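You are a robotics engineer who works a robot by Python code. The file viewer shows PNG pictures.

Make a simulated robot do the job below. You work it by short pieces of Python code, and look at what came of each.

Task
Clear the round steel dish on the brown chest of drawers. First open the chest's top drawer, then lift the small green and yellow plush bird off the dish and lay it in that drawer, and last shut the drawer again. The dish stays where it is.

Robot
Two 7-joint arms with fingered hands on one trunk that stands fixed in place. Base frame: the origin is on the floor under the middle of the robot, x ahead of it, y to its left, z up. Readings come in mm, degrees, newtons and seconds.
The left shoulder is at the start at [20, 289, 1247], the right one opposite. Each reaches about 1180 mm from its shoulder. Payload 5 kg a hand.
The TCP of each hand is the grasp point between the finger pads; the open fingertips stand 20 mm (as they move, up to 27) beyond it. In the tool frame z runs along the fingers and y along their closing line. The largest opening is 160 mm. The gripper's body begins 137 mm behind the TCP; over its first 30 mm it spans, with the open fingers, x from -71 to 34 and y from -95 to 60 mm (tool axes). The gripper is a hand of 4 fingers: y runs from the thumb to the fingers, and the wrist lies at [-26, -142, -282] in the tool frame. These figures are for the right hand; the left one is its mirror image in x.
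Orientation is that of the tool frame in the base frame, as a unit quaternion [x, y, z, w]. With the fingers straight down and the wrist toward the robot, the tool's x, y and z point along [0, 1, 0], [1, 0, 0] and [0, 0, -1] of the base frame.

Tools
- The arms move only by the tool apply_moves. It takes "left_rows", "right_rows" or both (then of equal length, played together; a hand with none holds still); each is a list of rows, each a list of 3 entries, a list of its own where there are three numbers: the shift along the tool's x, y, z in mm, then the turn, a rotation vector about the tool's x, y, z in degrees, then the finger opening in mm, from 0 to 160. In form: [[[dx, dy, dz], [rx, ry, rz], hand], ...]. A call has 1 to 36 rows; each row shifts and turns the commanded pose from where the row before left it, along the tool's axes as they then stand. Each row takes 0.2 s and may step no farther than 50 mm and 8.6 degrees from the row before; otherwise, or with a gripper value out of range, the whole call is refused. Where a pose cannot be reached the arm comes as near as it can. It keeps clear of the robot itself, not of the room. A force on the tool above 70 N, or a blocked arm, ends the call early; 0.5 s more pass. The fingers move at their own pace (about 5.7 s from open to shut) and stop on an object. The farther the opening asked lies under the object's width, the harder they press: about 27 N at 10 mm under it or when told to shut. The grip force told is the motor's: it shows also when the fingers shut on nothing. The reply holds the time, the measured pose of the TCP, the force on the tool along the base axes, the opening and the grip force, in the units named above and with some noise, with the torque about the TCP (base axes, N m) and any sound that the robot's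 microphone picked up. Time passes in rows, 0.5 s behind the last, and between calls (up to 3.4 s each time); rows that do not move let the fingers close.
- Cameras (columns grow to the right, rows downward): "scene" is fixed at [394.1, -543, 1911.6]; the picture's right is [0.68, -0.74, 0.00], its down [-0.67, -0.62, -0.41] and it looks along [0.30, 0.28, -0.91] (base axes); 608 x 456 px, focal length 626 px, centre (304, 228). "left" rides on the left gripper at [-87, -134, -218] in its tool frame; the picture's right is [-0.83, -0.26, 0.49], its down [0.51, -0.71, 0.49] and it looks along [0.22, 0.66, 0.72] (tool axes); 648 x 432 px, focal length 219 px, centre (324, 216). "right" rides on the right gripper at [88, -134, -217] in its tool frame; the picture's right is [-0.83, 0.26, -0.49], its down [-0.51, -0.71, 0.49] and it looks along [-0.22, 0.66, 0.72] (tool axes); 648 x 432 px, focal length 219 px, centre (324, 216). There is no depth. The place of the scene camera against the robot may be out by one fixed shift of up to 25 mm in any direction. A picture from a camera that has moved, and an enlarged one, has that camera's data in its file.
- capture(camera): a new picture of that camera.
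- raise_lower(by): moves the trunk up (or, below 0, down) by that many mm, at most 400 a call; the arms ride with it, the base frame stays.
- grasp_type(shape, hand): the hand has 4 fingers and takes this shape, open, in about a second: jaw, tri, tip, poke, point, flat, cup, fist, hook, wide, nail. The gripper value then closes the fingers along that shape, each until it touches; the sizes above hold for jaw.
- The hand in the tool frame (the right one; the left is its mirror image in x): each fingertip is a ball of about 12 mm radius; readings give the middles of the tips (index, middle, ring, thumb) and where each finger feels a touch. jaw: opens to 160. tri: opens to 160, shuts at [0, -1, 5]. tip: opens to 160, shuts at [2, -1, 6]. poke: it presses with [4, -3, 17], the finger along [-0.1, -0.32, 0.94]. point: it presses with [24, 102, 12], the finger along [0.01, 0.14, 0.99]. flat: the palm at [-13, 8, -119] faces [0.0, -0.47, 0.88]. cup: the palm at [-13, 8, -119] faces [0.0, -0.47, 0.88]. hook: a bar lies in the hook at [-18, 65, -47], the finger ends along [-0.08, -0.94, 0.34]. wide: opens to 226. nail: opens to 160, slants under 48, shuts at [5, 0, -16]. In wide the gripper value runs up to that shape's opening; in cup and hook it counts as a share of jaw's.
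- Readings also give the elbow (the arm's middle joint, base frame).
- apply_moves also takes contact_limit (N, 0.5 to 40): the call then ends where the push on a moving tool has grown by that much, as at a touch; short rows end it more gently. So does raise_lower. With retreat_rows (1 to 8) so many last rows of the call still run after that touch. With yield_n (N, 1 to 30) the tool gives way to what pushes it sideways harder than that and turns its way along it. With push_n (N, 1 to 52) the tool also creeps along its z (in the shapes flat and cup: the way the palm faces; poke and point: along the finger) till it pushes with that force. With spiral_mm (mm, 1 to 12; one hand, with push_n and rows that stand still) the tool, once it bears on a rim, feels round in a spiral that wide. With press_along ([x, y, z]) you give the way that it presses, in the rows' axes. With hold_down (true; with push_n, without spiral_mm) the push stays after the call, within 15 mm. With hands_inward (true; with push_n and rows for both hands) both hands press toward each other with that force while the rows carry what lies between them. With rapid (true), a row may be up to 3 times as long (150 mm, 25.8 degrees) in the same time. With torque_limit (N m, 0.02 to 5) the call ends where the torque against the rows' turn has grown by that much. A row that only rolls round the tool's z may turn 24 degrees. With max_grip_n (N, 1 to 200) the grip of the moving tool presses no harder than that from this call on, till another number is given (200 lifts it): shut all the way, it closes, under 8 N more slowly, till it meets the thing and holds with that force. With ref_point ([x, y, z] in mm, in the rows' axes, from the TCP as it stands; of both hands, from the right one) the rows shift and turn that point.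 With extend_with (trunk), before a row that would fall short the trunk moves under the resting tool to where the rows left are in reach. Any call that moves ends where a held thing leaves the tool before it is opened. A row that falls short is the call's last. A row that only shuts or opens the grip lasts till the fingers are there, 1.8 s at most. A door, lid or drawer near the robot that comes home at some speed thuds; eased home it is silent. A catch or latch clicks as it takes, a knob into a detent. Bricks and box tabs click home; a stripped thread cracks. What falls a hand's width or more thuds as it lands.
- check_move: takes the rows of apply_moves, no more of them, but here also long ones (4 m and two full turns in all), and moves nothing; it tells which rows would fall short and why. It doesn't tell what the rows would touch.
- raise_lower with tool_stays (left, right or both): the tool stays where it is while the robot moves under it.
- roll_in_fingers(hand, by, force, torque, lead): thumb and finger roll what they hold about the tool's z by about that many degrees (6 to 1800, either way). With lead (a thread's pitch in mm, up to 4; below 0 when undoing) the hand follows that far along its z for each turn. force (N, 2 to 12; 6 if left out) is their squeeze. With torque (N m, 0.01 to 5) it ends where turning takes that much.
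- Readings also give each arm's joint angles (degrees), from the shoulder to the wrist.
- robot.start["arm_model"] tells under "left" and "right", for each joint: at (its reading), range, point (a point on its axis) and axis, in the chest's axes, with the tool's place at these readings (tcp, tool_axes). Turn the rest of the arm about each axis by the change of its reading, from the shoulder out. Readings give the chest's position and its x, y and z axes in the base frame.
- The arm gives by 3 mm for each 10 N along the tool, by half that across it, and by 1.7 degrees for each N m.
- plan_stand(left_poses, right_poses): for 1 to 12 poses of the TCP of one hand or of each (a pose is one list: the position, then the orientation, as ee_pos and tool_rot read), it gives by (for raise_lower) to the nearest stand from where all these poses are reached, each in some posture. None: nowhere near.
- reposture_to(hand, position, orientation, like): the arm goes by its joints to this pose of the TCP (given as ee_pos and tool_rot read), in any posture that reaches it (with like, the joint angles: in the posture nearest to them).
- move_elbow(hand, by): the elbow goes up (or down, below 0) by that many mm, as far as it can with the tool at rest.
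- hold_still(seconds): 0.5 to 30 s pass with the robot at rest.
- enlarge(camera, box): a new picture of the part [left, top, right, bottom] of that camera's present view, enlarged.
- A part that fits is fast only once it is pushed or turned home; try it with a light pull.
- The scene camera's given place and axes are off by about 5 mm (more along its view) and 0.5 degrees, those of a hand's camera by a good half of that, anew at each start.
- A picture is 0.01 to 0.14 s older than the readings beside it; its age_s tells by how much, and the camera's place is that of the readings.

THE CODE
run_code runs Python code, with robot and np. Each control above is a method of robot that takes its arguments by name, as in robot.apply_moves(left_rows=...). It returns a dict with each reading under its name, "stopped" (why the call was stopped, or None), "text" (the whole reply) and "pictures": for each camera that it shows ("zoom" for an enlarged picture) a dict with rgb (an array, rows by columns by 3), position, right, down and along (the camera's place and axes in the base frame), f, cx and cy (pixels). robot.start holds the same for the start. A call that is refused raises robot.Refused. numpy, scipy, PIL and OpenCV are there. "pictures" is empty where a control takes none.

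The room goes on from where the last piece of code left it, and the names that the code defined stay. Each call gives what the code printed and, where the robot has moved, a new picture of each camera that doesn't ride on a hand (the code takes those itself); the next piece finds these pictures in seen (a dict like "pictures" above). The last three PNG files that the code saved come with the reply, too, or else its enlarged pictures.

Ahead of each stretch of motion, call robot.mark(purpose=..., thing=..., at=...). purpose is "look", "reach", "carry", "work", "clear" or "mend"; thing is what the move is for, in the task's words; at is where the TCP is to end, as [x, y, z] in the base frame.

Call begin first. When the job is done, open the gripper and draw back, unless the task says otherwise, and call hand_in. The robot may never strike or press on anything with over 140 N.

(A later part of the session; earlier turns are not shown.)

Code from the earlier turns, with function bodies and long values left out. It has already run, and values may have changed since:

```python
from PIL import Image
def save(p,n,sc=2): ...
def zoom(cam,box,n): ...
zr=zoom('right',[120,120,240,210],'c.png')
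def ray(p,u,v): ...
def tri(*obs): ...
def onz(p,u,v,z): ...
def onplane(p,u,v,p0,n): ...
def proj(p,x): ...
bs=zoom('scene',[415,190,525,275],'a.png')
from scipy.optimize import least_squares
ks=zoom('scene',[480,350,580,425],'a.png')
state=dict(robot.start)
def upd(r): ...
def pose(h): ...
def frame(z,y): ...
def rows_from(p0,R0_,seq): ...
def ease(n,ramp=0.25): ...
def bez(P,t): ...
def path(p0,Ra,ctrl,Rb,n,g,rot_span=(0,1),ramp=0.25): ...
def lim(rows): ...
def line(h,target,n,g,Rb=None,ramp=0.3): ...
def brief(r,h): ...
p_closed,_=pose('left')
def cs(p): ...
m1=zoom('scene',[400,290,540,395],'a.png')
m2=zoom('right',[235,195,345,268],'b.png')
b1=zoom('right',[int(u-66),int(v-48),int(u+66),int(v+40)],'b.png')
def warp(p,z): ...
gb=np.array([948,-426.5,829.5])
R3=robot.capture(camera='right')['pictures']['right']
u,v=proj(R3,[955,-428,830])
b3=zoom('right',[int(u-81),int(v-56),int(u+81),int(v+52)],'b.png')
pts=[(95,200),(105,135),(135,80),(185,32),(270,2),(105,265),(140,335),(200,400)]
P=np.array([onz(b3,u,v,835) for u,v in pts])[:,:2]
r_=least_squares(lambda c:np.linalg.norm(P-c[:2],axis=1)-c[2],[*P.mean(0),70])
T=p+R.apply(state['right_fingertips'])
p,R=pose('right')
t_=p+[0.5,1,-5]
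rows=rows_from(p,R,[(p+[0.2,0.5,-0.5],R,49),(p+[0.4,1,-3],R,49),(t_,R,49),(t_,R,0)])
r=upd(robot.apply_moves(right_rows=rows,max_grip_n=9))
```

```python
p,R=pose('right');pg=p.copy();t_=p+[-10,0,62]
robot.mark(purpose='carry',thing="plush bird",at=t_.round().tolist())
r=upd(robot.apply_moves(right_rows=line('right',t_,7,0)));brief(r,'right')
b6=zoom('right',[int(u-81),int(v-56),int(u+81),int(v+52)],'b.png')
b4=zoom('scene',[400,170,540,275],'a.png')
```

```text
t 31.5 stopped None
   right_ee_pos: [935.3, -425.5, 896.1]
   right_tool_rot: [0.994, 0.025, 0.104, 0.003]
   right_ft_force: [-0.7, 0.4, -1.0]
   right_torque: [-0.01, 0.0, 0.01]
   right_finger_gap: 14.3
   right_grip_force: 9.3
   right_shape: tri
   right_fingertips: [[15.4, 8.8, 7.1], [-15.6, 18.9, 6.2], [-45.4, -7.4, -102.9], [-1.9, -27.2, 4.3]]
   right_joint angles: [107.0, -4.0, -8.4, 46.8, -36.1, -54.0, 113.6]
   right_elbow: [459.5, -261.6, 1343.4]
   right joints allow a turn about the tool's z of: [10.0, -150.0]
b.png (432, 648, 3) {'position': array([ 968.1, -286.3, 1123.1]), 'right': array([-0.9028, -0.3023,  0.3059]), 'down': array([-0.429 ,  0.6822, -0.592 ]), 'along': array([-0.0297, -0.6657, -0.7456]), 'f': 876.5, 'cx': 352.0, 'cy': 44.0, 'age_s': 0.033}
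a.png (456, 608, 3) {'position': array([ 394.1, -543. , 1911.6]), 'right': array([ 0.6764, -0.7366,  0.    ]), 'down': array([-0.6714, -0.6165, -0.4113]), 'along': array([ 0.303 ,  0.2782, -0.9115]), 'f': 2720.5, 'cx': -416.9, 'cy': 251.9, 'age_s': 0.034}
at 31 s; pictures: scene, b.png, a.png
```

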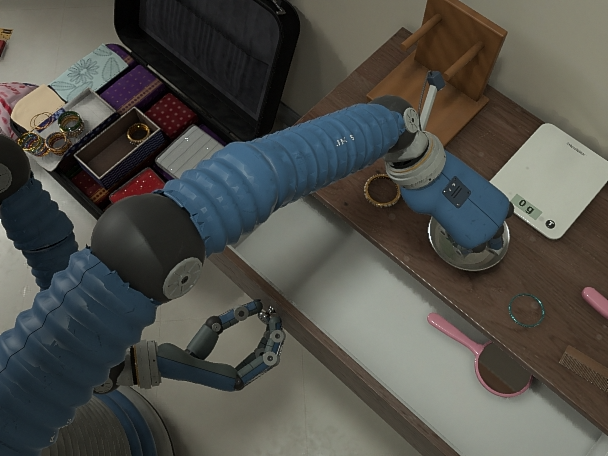

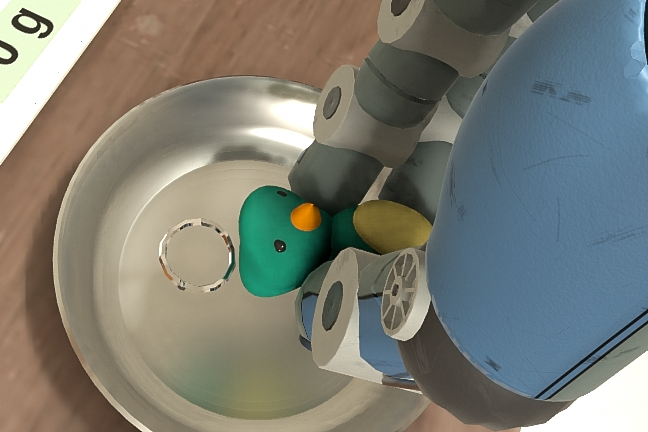

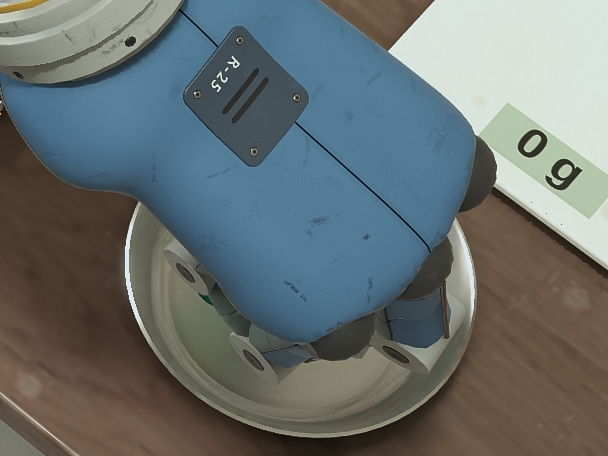

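```python
p,R=pose('right');hov=np.array([768,-405,735.])
a_=np.radians(9);Rp=frame([np.sin(a_),0,-np.cos(a_)],[np.sin(np.radians(1)),-1,0])
seq=path(p,R,[[760,-412,915],[725,-405,900],hov],Rp,18,0)
rowsC=rows_from(p,R,seq);print(lim(rowsC))
birdpts=R.inv().apply([[62,0,-5],[62,0,-25],[40,0,-30],[-42,0,-30]])
handpts=np.array([[x,y,z] for x in(-80,39) for y in (-90,100) for z in (-206,-170,-137,-100,-70)]+[[-62,0,-35],[-32,0,20],[32,0,20],[115,-134,-195]])
def dbox(P,lo,hi): return np.linalg.norm(np.maximum(0,np.maximum(np.array(lo)-P,P-np.array(hi))),axis=1).min().round()
for q,Q,g in seq+[(np.array([772,-405,703.]),Rp,0)]:
    P=q+Q.apply(np.vstack([birdpts,handpts]))
    print(q.round(),'top',dbox(P,[837,-900,778],[1300,0,803]),'dish',dbox(P,[878,-515,800],[1030,-360,836]),'front',dbox(P,[620,-900,610],[650,0,785]))
print(robot.check_move(right_rows=rowsC)['text'])
```

```text
(np.float64(22.118499225761227), np.float64(0.2373646983020011))
[ 931. -425.  897.] top 63.0 dish 30.0 front 246.0
[ 921. -424.  898.] top 65.0 dish 32.0 front 239.0
[ 904. -423.  899.] top 66.0 dish 33.0 front 228.0
[ 883. -421.  901.] top 68.0 dish 35.0 front 209.0
[ 861. -419.  902.] top 69.0 dish 36.0 front 190.0
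[ 839. -418.  902.] top 69.0 dish 36.0 front 171.0
[ 817. -415.  901.] top 67.0 dish 39.0 front 152.0
[ 795. -413.  897.] top 63.0 dish 41.0 front 132.0
[ 775. -411.  889.] top 59.0 dish 49.0 front 111.0
[ 760. -409.  873.] top 46.0 dish 57.0 front 90.0
[ 753. -407.  852.] top 32.0 dish 64.0 front 71.0
[ 751. -406.  830.] top 25.0 dish 65.0 front 61.0
[ 753. -406.  808.] top 22.0 dish 63.0 front 59.0
[ 756. -405.  786.] top 19.0 dish 64.0 front 47.0
[ 760. -405.  766.] top 25.0 dish 70.0 front 41.0
[ 764. -405.  749.] top 38.0 dish 78.0 front 31.0
[ 767. -405.  739.] top 42.0 dish 82.0 front 27.0
[ 768. -405.  735.] top 40.0 dish 81.0 front 27.0
[ 772. -405.  703.] top 36.0 dish 80.0 front 26.0
every row is in reach
right fingertips at the last pose, as now bent (base frame): [[785.0, -414.0, 729.0], [755.0, -424.0, 726.0], [708.0, -399.0, 828.0], [768.0, -378.0, 730.0]]
at 31 s; pictures: scene
```

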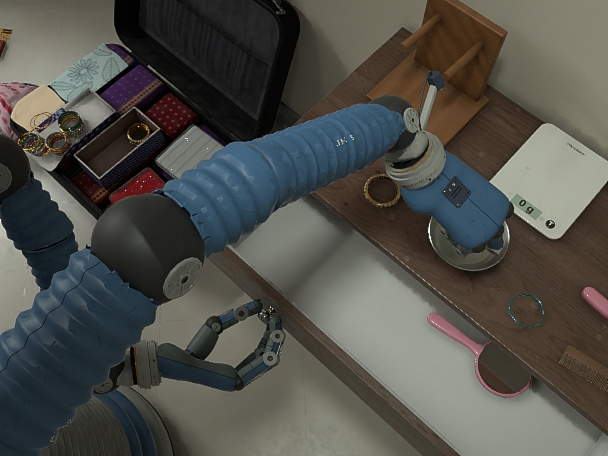

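```python
robot.mark(purpose='carry',thing="plush bird",at=[770,-405,703])
r=upd(robot.apply_moves(right_rows=rowsC));brief(r,'right')
R4=robot.capture(camera='right')['pictures']['right'];save(R4,'r.png')
uu,vv=proj(R4,[831,-483,686]);print(uu,vv)
m4=zoom('right',[int(uu-60),int(vv-40),int(uu+90),int(vv+60)],'b.png')
```

```text
t 35.6 stopped None
   right_ee_pos: [768.0, -405.3, 733.9]
   right_tool_rot: [0.997, 0.01, 0.078, 0.001]
   right_ft_force: [0.5, -0.2, 0.6]
   right_torque: [-0.01, 0.02, -0.01]
   right_finger_gap: 14.2
   right_grip_force: 9.1
   right_shape: tri
   right_fingertips: [[15.4, 8.8, 7.1], [-15.6, 18.9, 6.2], [-45.4, -7.4, -102.9], [-1.9, -27.2, 4.3]]
   right_joint angles: [107.0, -14.2, -15.1, 78.9, -39.3, -32.1, 135.9]
   right_elbow: [444.7, -187.4, 1342.2]
   right joints allow a turn about the tool's z of: [70.0, -20.0]
293.2 216.9
b.png (432, 648, 3) {'position': array([ 819.6, -268.8,  961.4]), 'right': array([-0.8946, -0.2745,  0.3528]), 'down': array([-0.4376,  0.6983, -0.5664]), 'along': array([-0.091 , -0.661 , -0.7448]), 'f': 946.6, 'cx': 393.1, 'cy': 172.8, 'age_s': 0.054}
at 36 s; pictures: scene, r.png, b.png
```

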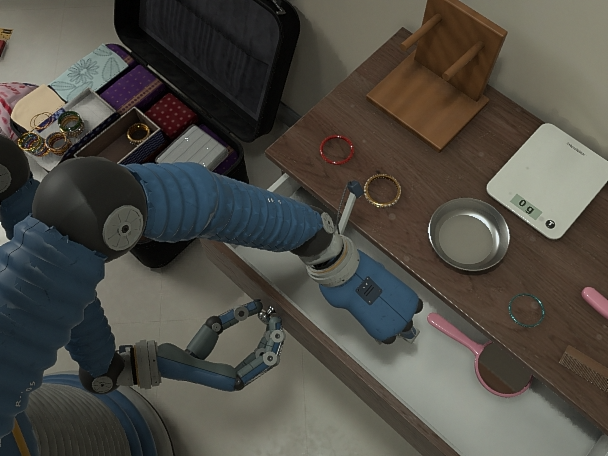

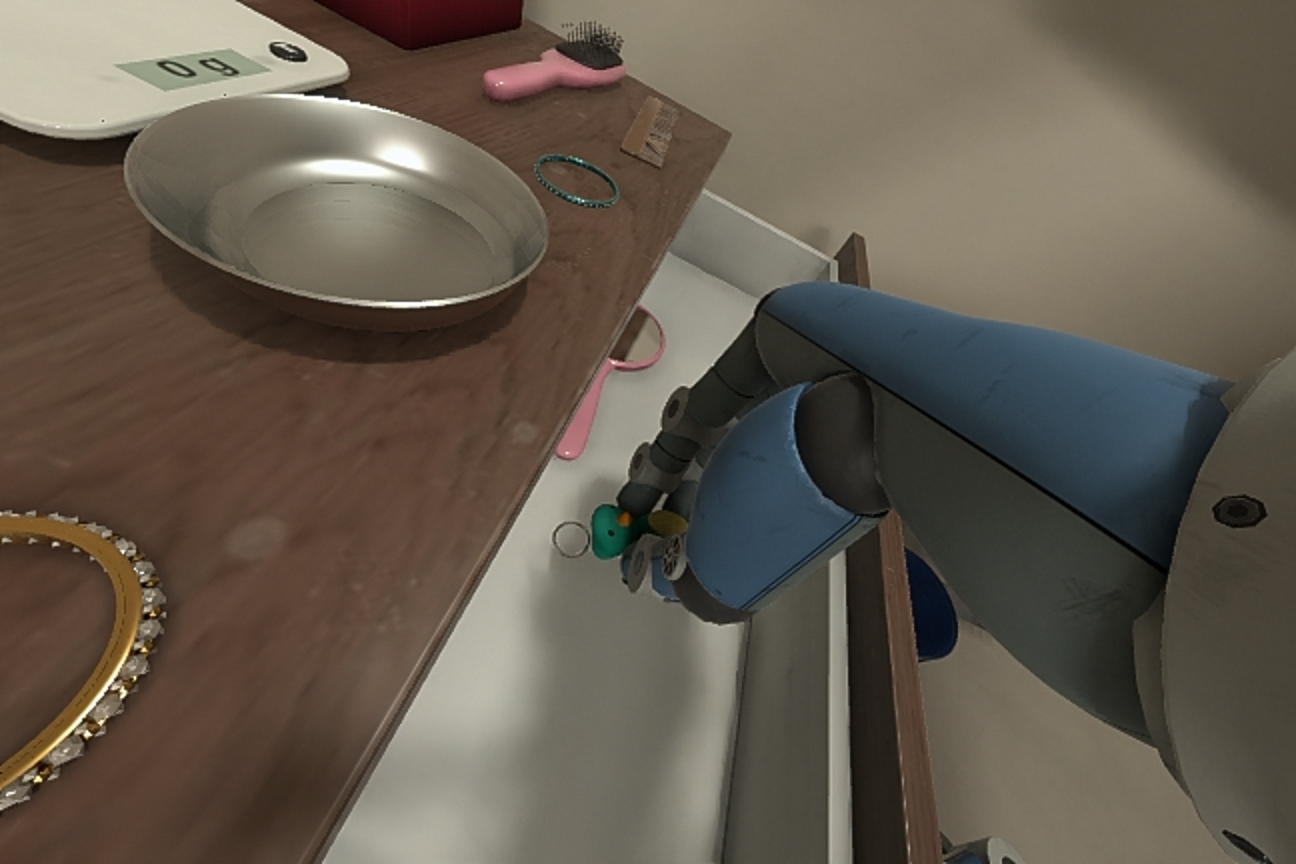

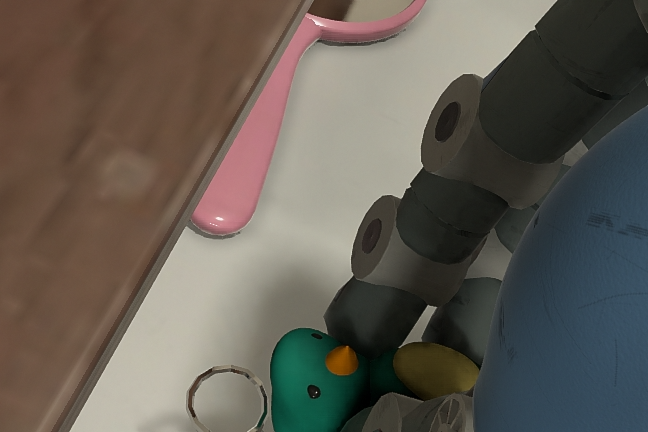

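```python
print(tri((cs(m1),143,121),(m2,146,120),(m4,221,213)),tri((m2,146,120),(m4,221,213)))
print('top spot',tri((zr,611,220),(m4,128,174)),tri((zr,528,92),(R4,256/2,538/2)))
```

```text
(array([ 841.1, -480.6,  663.6]), [3.2, 4.7, 4.0]) (array([ 841.2, -478.3,  666.2]), [3.9, 3.9])
top spot (array([ 850.5, -378.3,  805.2]), [1.9, 1.9]) (array([ 900.3, -302.2,  804.3]), [1.6, 1.6])
at 36 s; pictures: none, as the robot has not moved
```

```python
t_=np.array([772,-405,674.])
robot.mark(purpose='carry',thing="plush bird",at=[771,-405,684])
r=upd(robot.apply_moves(right_rows=line('right',t_,14,0,ramp=0.2),contact_limit=2));brief(r,'right')
b7=zoom('right',[int(u-81),int(v-66),int(u+81),int(v+42)],'b.png')
```

```text
t 39.2 stopped stopped in row 14 (right hand): the force on the tool changed by as much as was asked; the commanded pose now lies on the row's line, as far along as the tool got
   right_ee_pos: [772.5, -404.8, 675.3]
   right_tool_rot: [0.996, 0.01, 0.083, 0.001]
   right_ft_force: [-1.1, -0.6, 2.0]
   right_torque: [0.01, -0.01, -0.01]
   right_finger_gap: 14.2
   right_grip_force: 9.4
   right_shape: tri
   right_fingertips: [[15.4, 8.8, 7.1], [-15.0, 18.0, 6.3], [-45.4, -7.4, -102.9], [-1.9, -27.2, 4.3]]
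   right_joint angles: [100.2, -14.1, -16.7, 73.6, -40.0, -31.2, 138.8]
   right_elbow: [452.0, -189.4, 1291.1]
   right joints allow a turn about the tool's z of: [60.0, -20.0]
   stopped in row 14 (right hand): the force on the tool changed by as much as was asked; the commanded pose now lies on the row's line, as far along as the tool got
b.png (432, 648, 3) {'position': array([ 818.2, -270.4,  903.4]), 'right': array([-0.8979, -0.2761,  0.3428]), 'down': array([-0.4323,  0.6998, -0.5687]), 'along': array([-0.0829, -0.6588, -0.7478]), 'f': 876.5, 'cx': 352.0, 'cy': 84.0, 'age_s': 0.032}
at 40 s; pictures: scene, b.png
```

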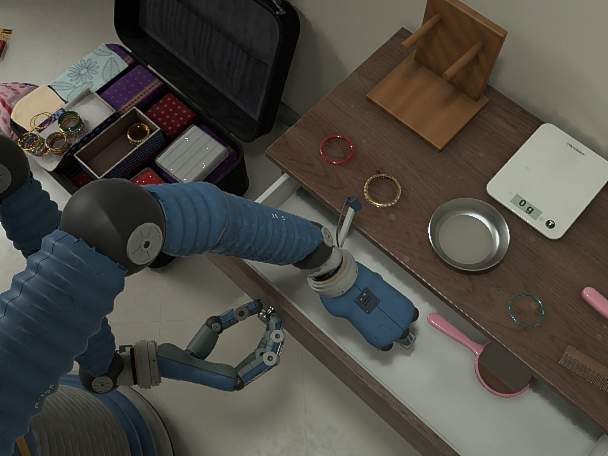

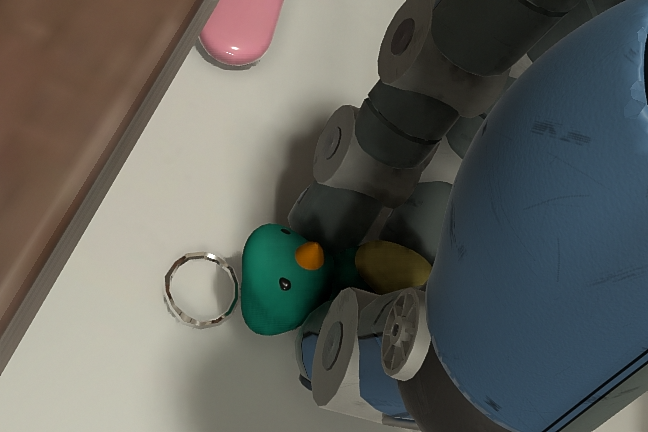

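```python
p,R=pose('right');out=np.array([715,-490,925.])
seq=[(p+[0,0,1.5],R,68)]+path(p+[0,0,1.5],R,[[765,-403,780],[755,-405,870],out],R,14,68)
rows=rows_from(p,R,seq);print(lim(rows));c=robot.check_move(right_rows=rows);print(c['text'])
print([(dbox(q+Q.apply(handpts),[837,-900,778],[1300,0,803]),dbox(q+Q.apply(handpts),[620,-900,610],[650,0,785])) for q,Q,g in seq])
if 'every row is in reach' in c['text']:
    robot.mark(purpose='clear',thing="plush bird",at=out.tolist())
    r=upd(robot.apply_moves(right_rows=[[[0,0,0],[0,0,0],68]]+rows));print(r['text'])
    R5=robot.capture(camera='right')['pictures']['right'];save(R5,'r.png')
    z5=zoom('scene',[230,200,510,410],'a.png')
```

```text
(np.float64(24.67662740327373), np.float64(0.0))
every row is in reach
right fingertips at the last pose, as now bent (base frame): [[733.0, -499.0, 922.0], [703.0, -508.0, 918.0], [656.0, -484.0, 1020.0], [716.0, -463.0, 922.0]]
[(np.float64(41.0), np.float64(23.0)), (np.float64(41.0), np.float64(25.0)), (np.float64(37.0), np.float64(24.0)), (np.float64(39.0), np.float64(27.0)), (np.float64(45.0), np.float64(29.0)), (np.float64(45.0), np.float64(45.0)), (np.float64(42.0), np.float64(54.0)), (np.float64(46.0), np.float64(69.0)), (np.float64(56.0), np.float64(79.0)), (np.float64(72.0), np.float64(85.0)), (np.float64(91.0), np.float64(94.0)), (np.float64(109.0), np.float64(104.0)), (np.float64(125.0), np.float64(113.0)), (np.float64(135.0), np.float64(119.0)), (np.float64(138.0), np.float64(121.0))]
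t: 45.2
left_ee_pos: [602.0, -229.3, 695.6]
left_tool_rot: [0.697, -0.12, 0.696, -0.124]
left_ft_force: [0.5, 1.2, 0.3]
left_torque: [0.05, -0.01, 0.0]
left_finger_gap: 23.8
left_grip_force: 27.1
left_shape: jaw
left_fingertips: [[-11.1, 24.7, 6.9], [19.6, 24.2, 6.6], [47.7, 20.0, 0.1], [-0.9, -23.3, 3.9]]
left_touch: [[-5.8, 17.8, 5.6], [14.5, 15.6, 4.9], -, [1.4, -14.1, 4.8]]
left_joint angles: [74.0, -18.9, 32.4, 84.8, -14.2, 78.4, -145.5]
left_elbow: [412.7, 125.5, 1105.0]
right_ee_pos: [715.7, -489.7, 926.7]
right_tool_rot: [0.997, 0.01, 0.081, -0.001]
right_ft_force: [-0.5, 0.7, 0.3]
right_torque: [0.01, -0.01, 0.0]
right_finger_gap: 68.7
right_grip_force: 0.0
right_shape: tri
right_fingertips: [[15.7, 45.7, 7.7], [-14.9, 47.1, 6.2], [-44.9, -10.9, -86.9], [-0.1, -47.7, 5.6]]
right_joint angles: [131.1, -8.4, -15.5, 98.0, -41.7, -29.9, 125.3]
right_elbow: [376.4, -233.4, 1512.8]
right joints allow a turn about the tool's z of: [110.0, -30.0]
trunk travel left (down, up): [-248.0, 442.0]
chest position: [9.4, -3.5, 1246.0]
chest axes: [[1.0, 0.0, -0.0074], [0.0, 1.0, 0.0028], [0.0074, -0.0028, 1.0]]
a.png (456, 608, 3) {'position': array([ 394.1, -543. , 1911.6]), 'right': array([ 0.6764, -0.7366,  0.    ]), 'down': array([-0.6714, -0.6165, -0.4113]), 'along': array([ 0.303 ,  0.2782, -0.9115]), 'f': 1360.2, 'cx': 160.7, 'cy': 60.8, 'age_s': 0.026}
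at 45 s; pictures: scene, r.png, a.png
```

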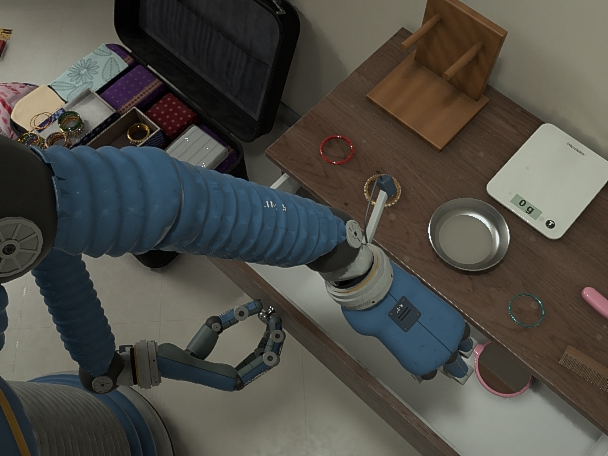

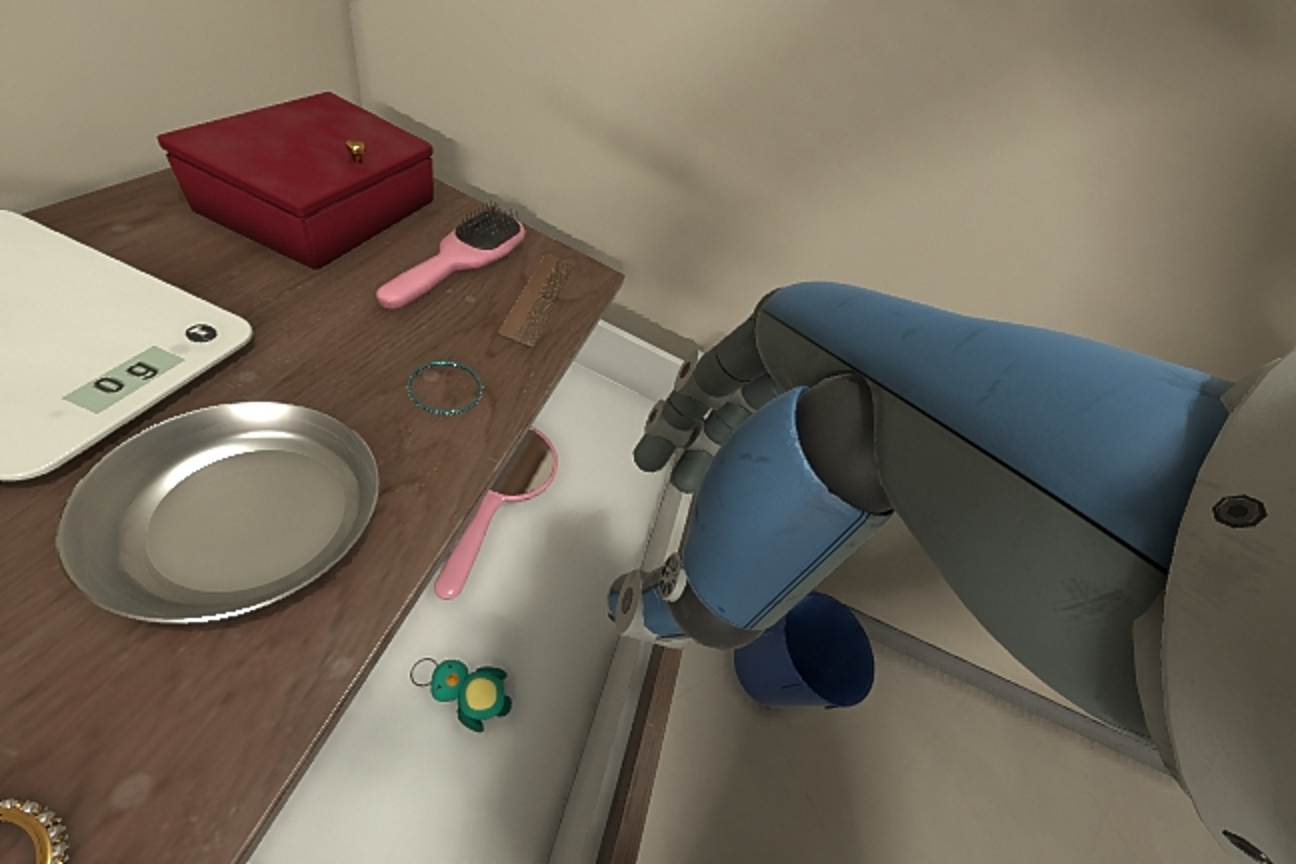

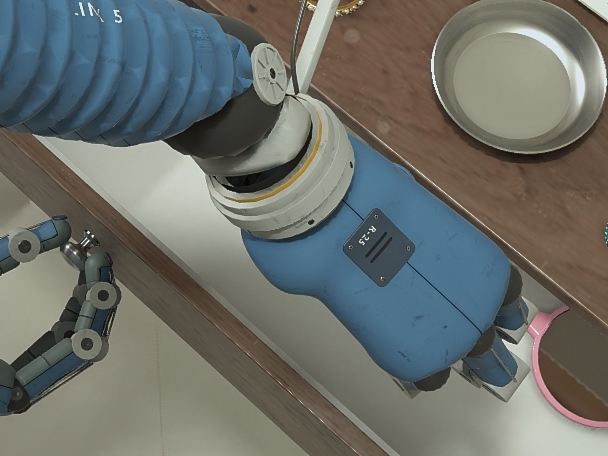

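```python
p,R=pose('left');tgt=p+[222,0,0]
robot.mark(purpose='work',thing="the chest's top drawer",at=p_closed.round().tolist())
r=upd(robot.apply_moves(left_rows=line('left',tgt,18,8),yield_n=10));brief(r,'left')
if r['stopped'] is None:
    f0=max(0,-r['left_ft_force'][0])
    r=upd(robot.apply_moves(left_rows=[[[0,0,2],[0,0,0],8]]*8,contact_limit=float(max(8,22-f0))));brief(r,'left')
L6=robot.capture(camera='left')['pictures']['left'];save(L6,'l.png')
```

```text
t 49.3 stopped None
   left_ee_pos: [819.8, -229.7, 694.4]
   left_tool_rot: [0.699, -0.121, 0.694, -0.122]
   left_ft_force: [-11.4, 6.5, 3.0]
   left_torque: [-0.07, 0.17, -0.08]
   left_finger_gap: 24.3
   left_grip_force: 27.6
   left_shape: jaw
   left_fingertips: [[-11.5, 23.9, 6.2], [18.5, 23.3, 6.2], [47.7, 20.0, 0.1], [0.3, -23.4, 4.2]]
   left_touch: [[-10.5, 19.1, 9.8], [13.9, 16.1, 2.3], -, [1.3, -13.7, 2.4]]
   left_joint angles: [73.6, -19.9, 27.0, 53.3, -18.2, 49.8, -130.8]
   left_elbow: [407.4, 123.0, 1098.6]
   left joints allow a turn about the tool's z of: [20.0, -30.0]
t 51.5 stopped stopped in row 8 (left hand): the force on the tool changed by as much as was asked; the commanded pose now lies on the row's line, as far along as the tool got
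   left_ee_pos: [829.5, -229.4, 693.7]
   left_tool_rot: [0.701, -0.122, 0.692, -0.123]
   left_ft_force: [-1.0, 1.3, 0.8]
   left_torque: [-0.01, 0.05, 0.02]
   left_finger_gap: 24.4
   left_grip_force: 27.2
   left_shape: jaw
   left_fingertips: [[-11.0, 21.9, 7.0], [18.5, 23.3, 6.2], [47.7, 20.0, 0.1], [-0.1, -24.8, 3.9]]
   left_touch: [[-7.6, 17.6, 7.0], [14.4, 15.6, 2.1], -, [0.8, -14.6, 2.8]]
   left_joint angles: [71.3, -16.6, 34.6, 51.8, -23.1, 46.8, -135.5]
   left_elbow: [410.3, 141.8, 1083.8]
   left joints allow a turn about the tool's z of: [20.0, -30.0]
   heard: click
   stopped in row 8 (left hand): the force on the tool changed by as much as was asked; the commanded pose now lies on the row's line, as far along as the tool got
at 52 s; pictures: scene, l.png
```

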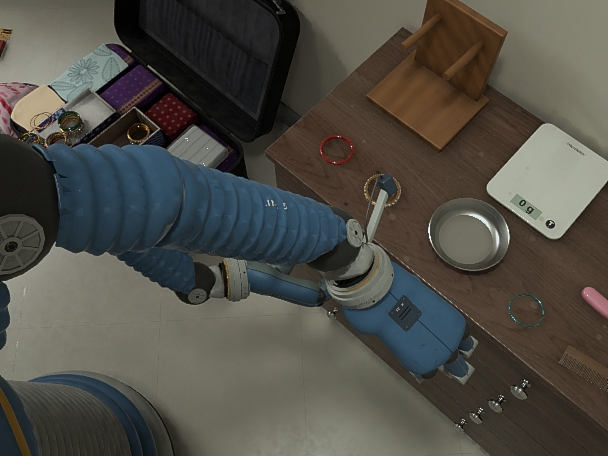

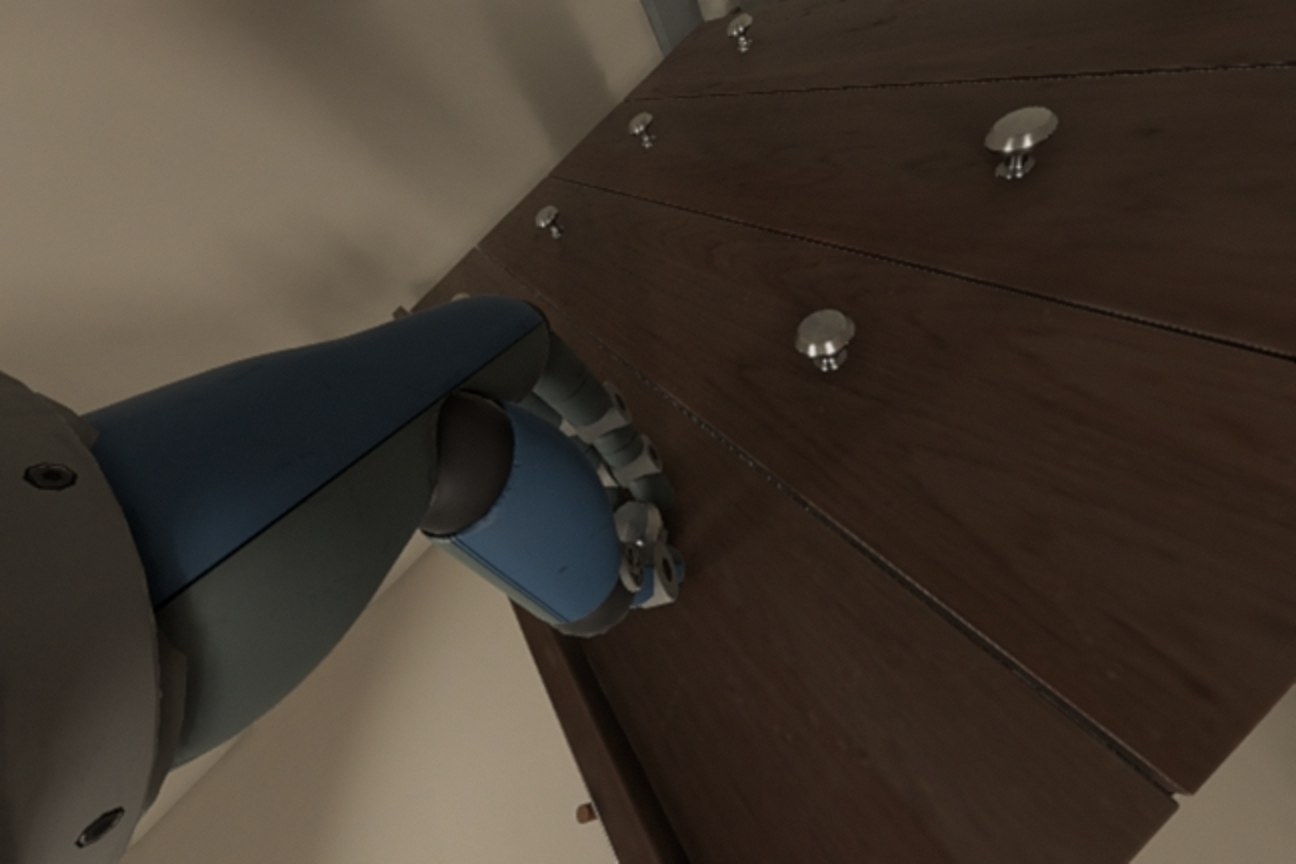

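```python
ks2=robot.enlarge(camera='scene',box=[480,350,580,425])['pictures']['zoom']
Image.fromarray(np.hstack([ks['rgb'],ks2['rgb']])).save('a.png')
```

```text
at 52 s; pictures: a.png
```

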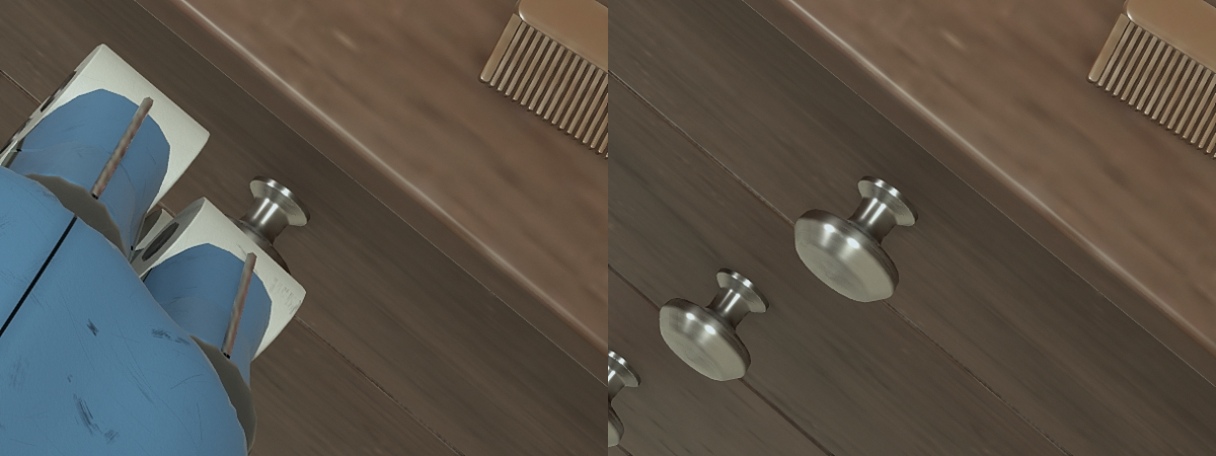

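```python
p,R=pose('left');out=p+[-140,0,0]
rows=[[[0,0,0],[0,0,0],62]]+line('left',out,9,85)
robot.mark(purpose='clear',thing="knob of the chest's top drawer",at=out.round().tolist())
r=upd(robot.apply_moves(left_rows=rows));brief(r,'left')
L7=robot.capture(camera='left')['pictures']['left'];save(L7,'l.png')
ks3=robot.enlarge(camera='scene',box=[480,350,580,425])['pictures']['zoom']
bs3=robot.enlarge(camera='scene',box=[415,190,525,275])['pictures']['zoom']
Image.fromarray(np.vstack([np.hstack([ks['rgb'],ks3['rgb']]),np.hstack([bs['rgb'],bs3['rgb']])])).save('a.png')
```

```text
t 55.5 stopped None
   left_ee_pos: [690.1, -229.3, 693.4]
   left_tool_rot: [0.697, -0.12, 0.696, -0.123]
   left_ft_force: [-0.3, 0.2, -1.1]
   left_torque: [-0.02, -0.02, 0.05]
   left_finger_gap: 84.3
   left_grip_force: 0.1
   left_shape: jaw
   left_fingertips: [[-10.0, 53.7, 6.1], [20.0, 54.5, 6.9], [48.4, 55.3, -0.6], [0.2, -56.5, 4.6]]
   left_joint angles: [73.3, -15.3, 35.5, 74.8, -18.4, 66.6, -144.7]
   left_elbow: [418.9, 149.2, 1097.5]
   left joints allow a turn about the tool's z of: [20.0, -60.0]
at 56 s; pictures: scene, l.png, a.png
```

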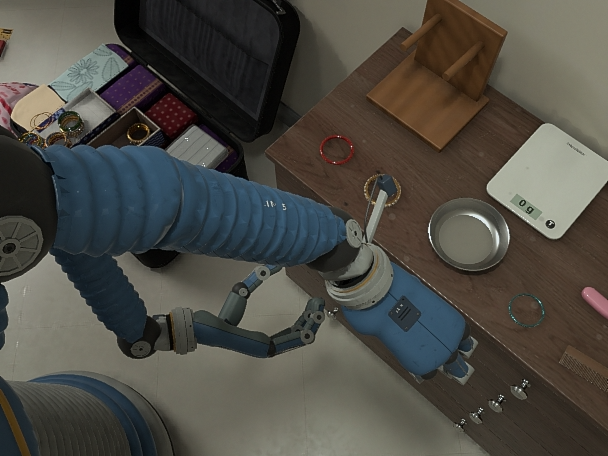

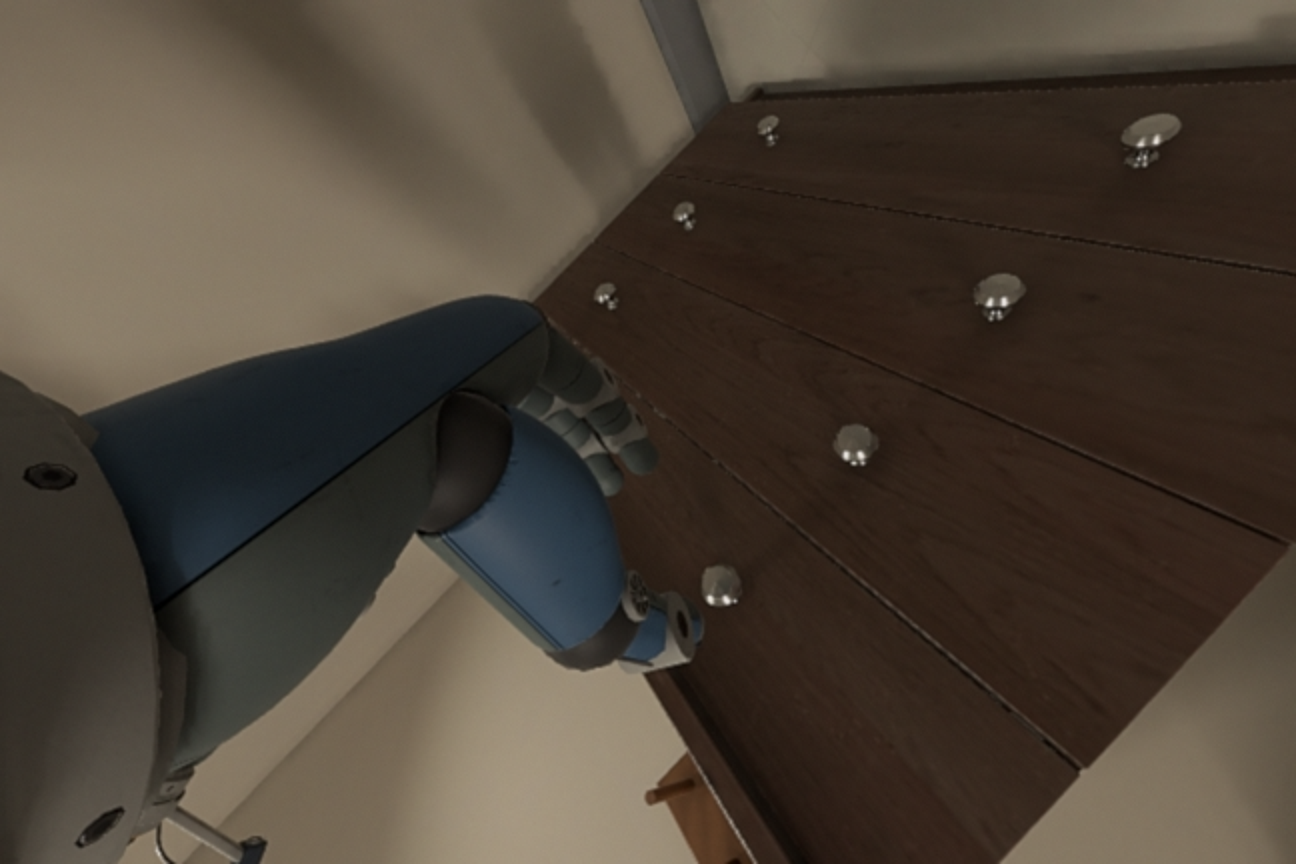

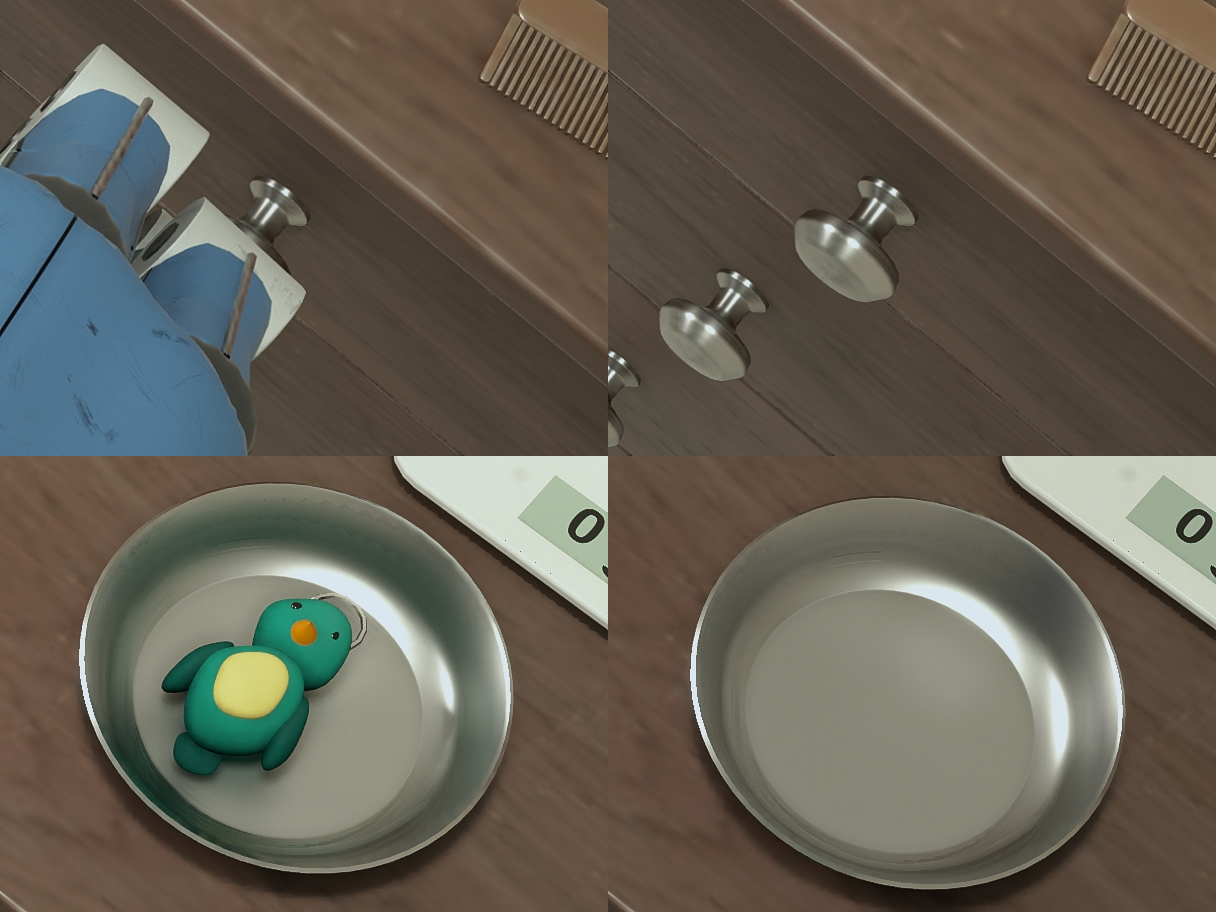

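Request:
hand_in()

```text
Handed in.
```

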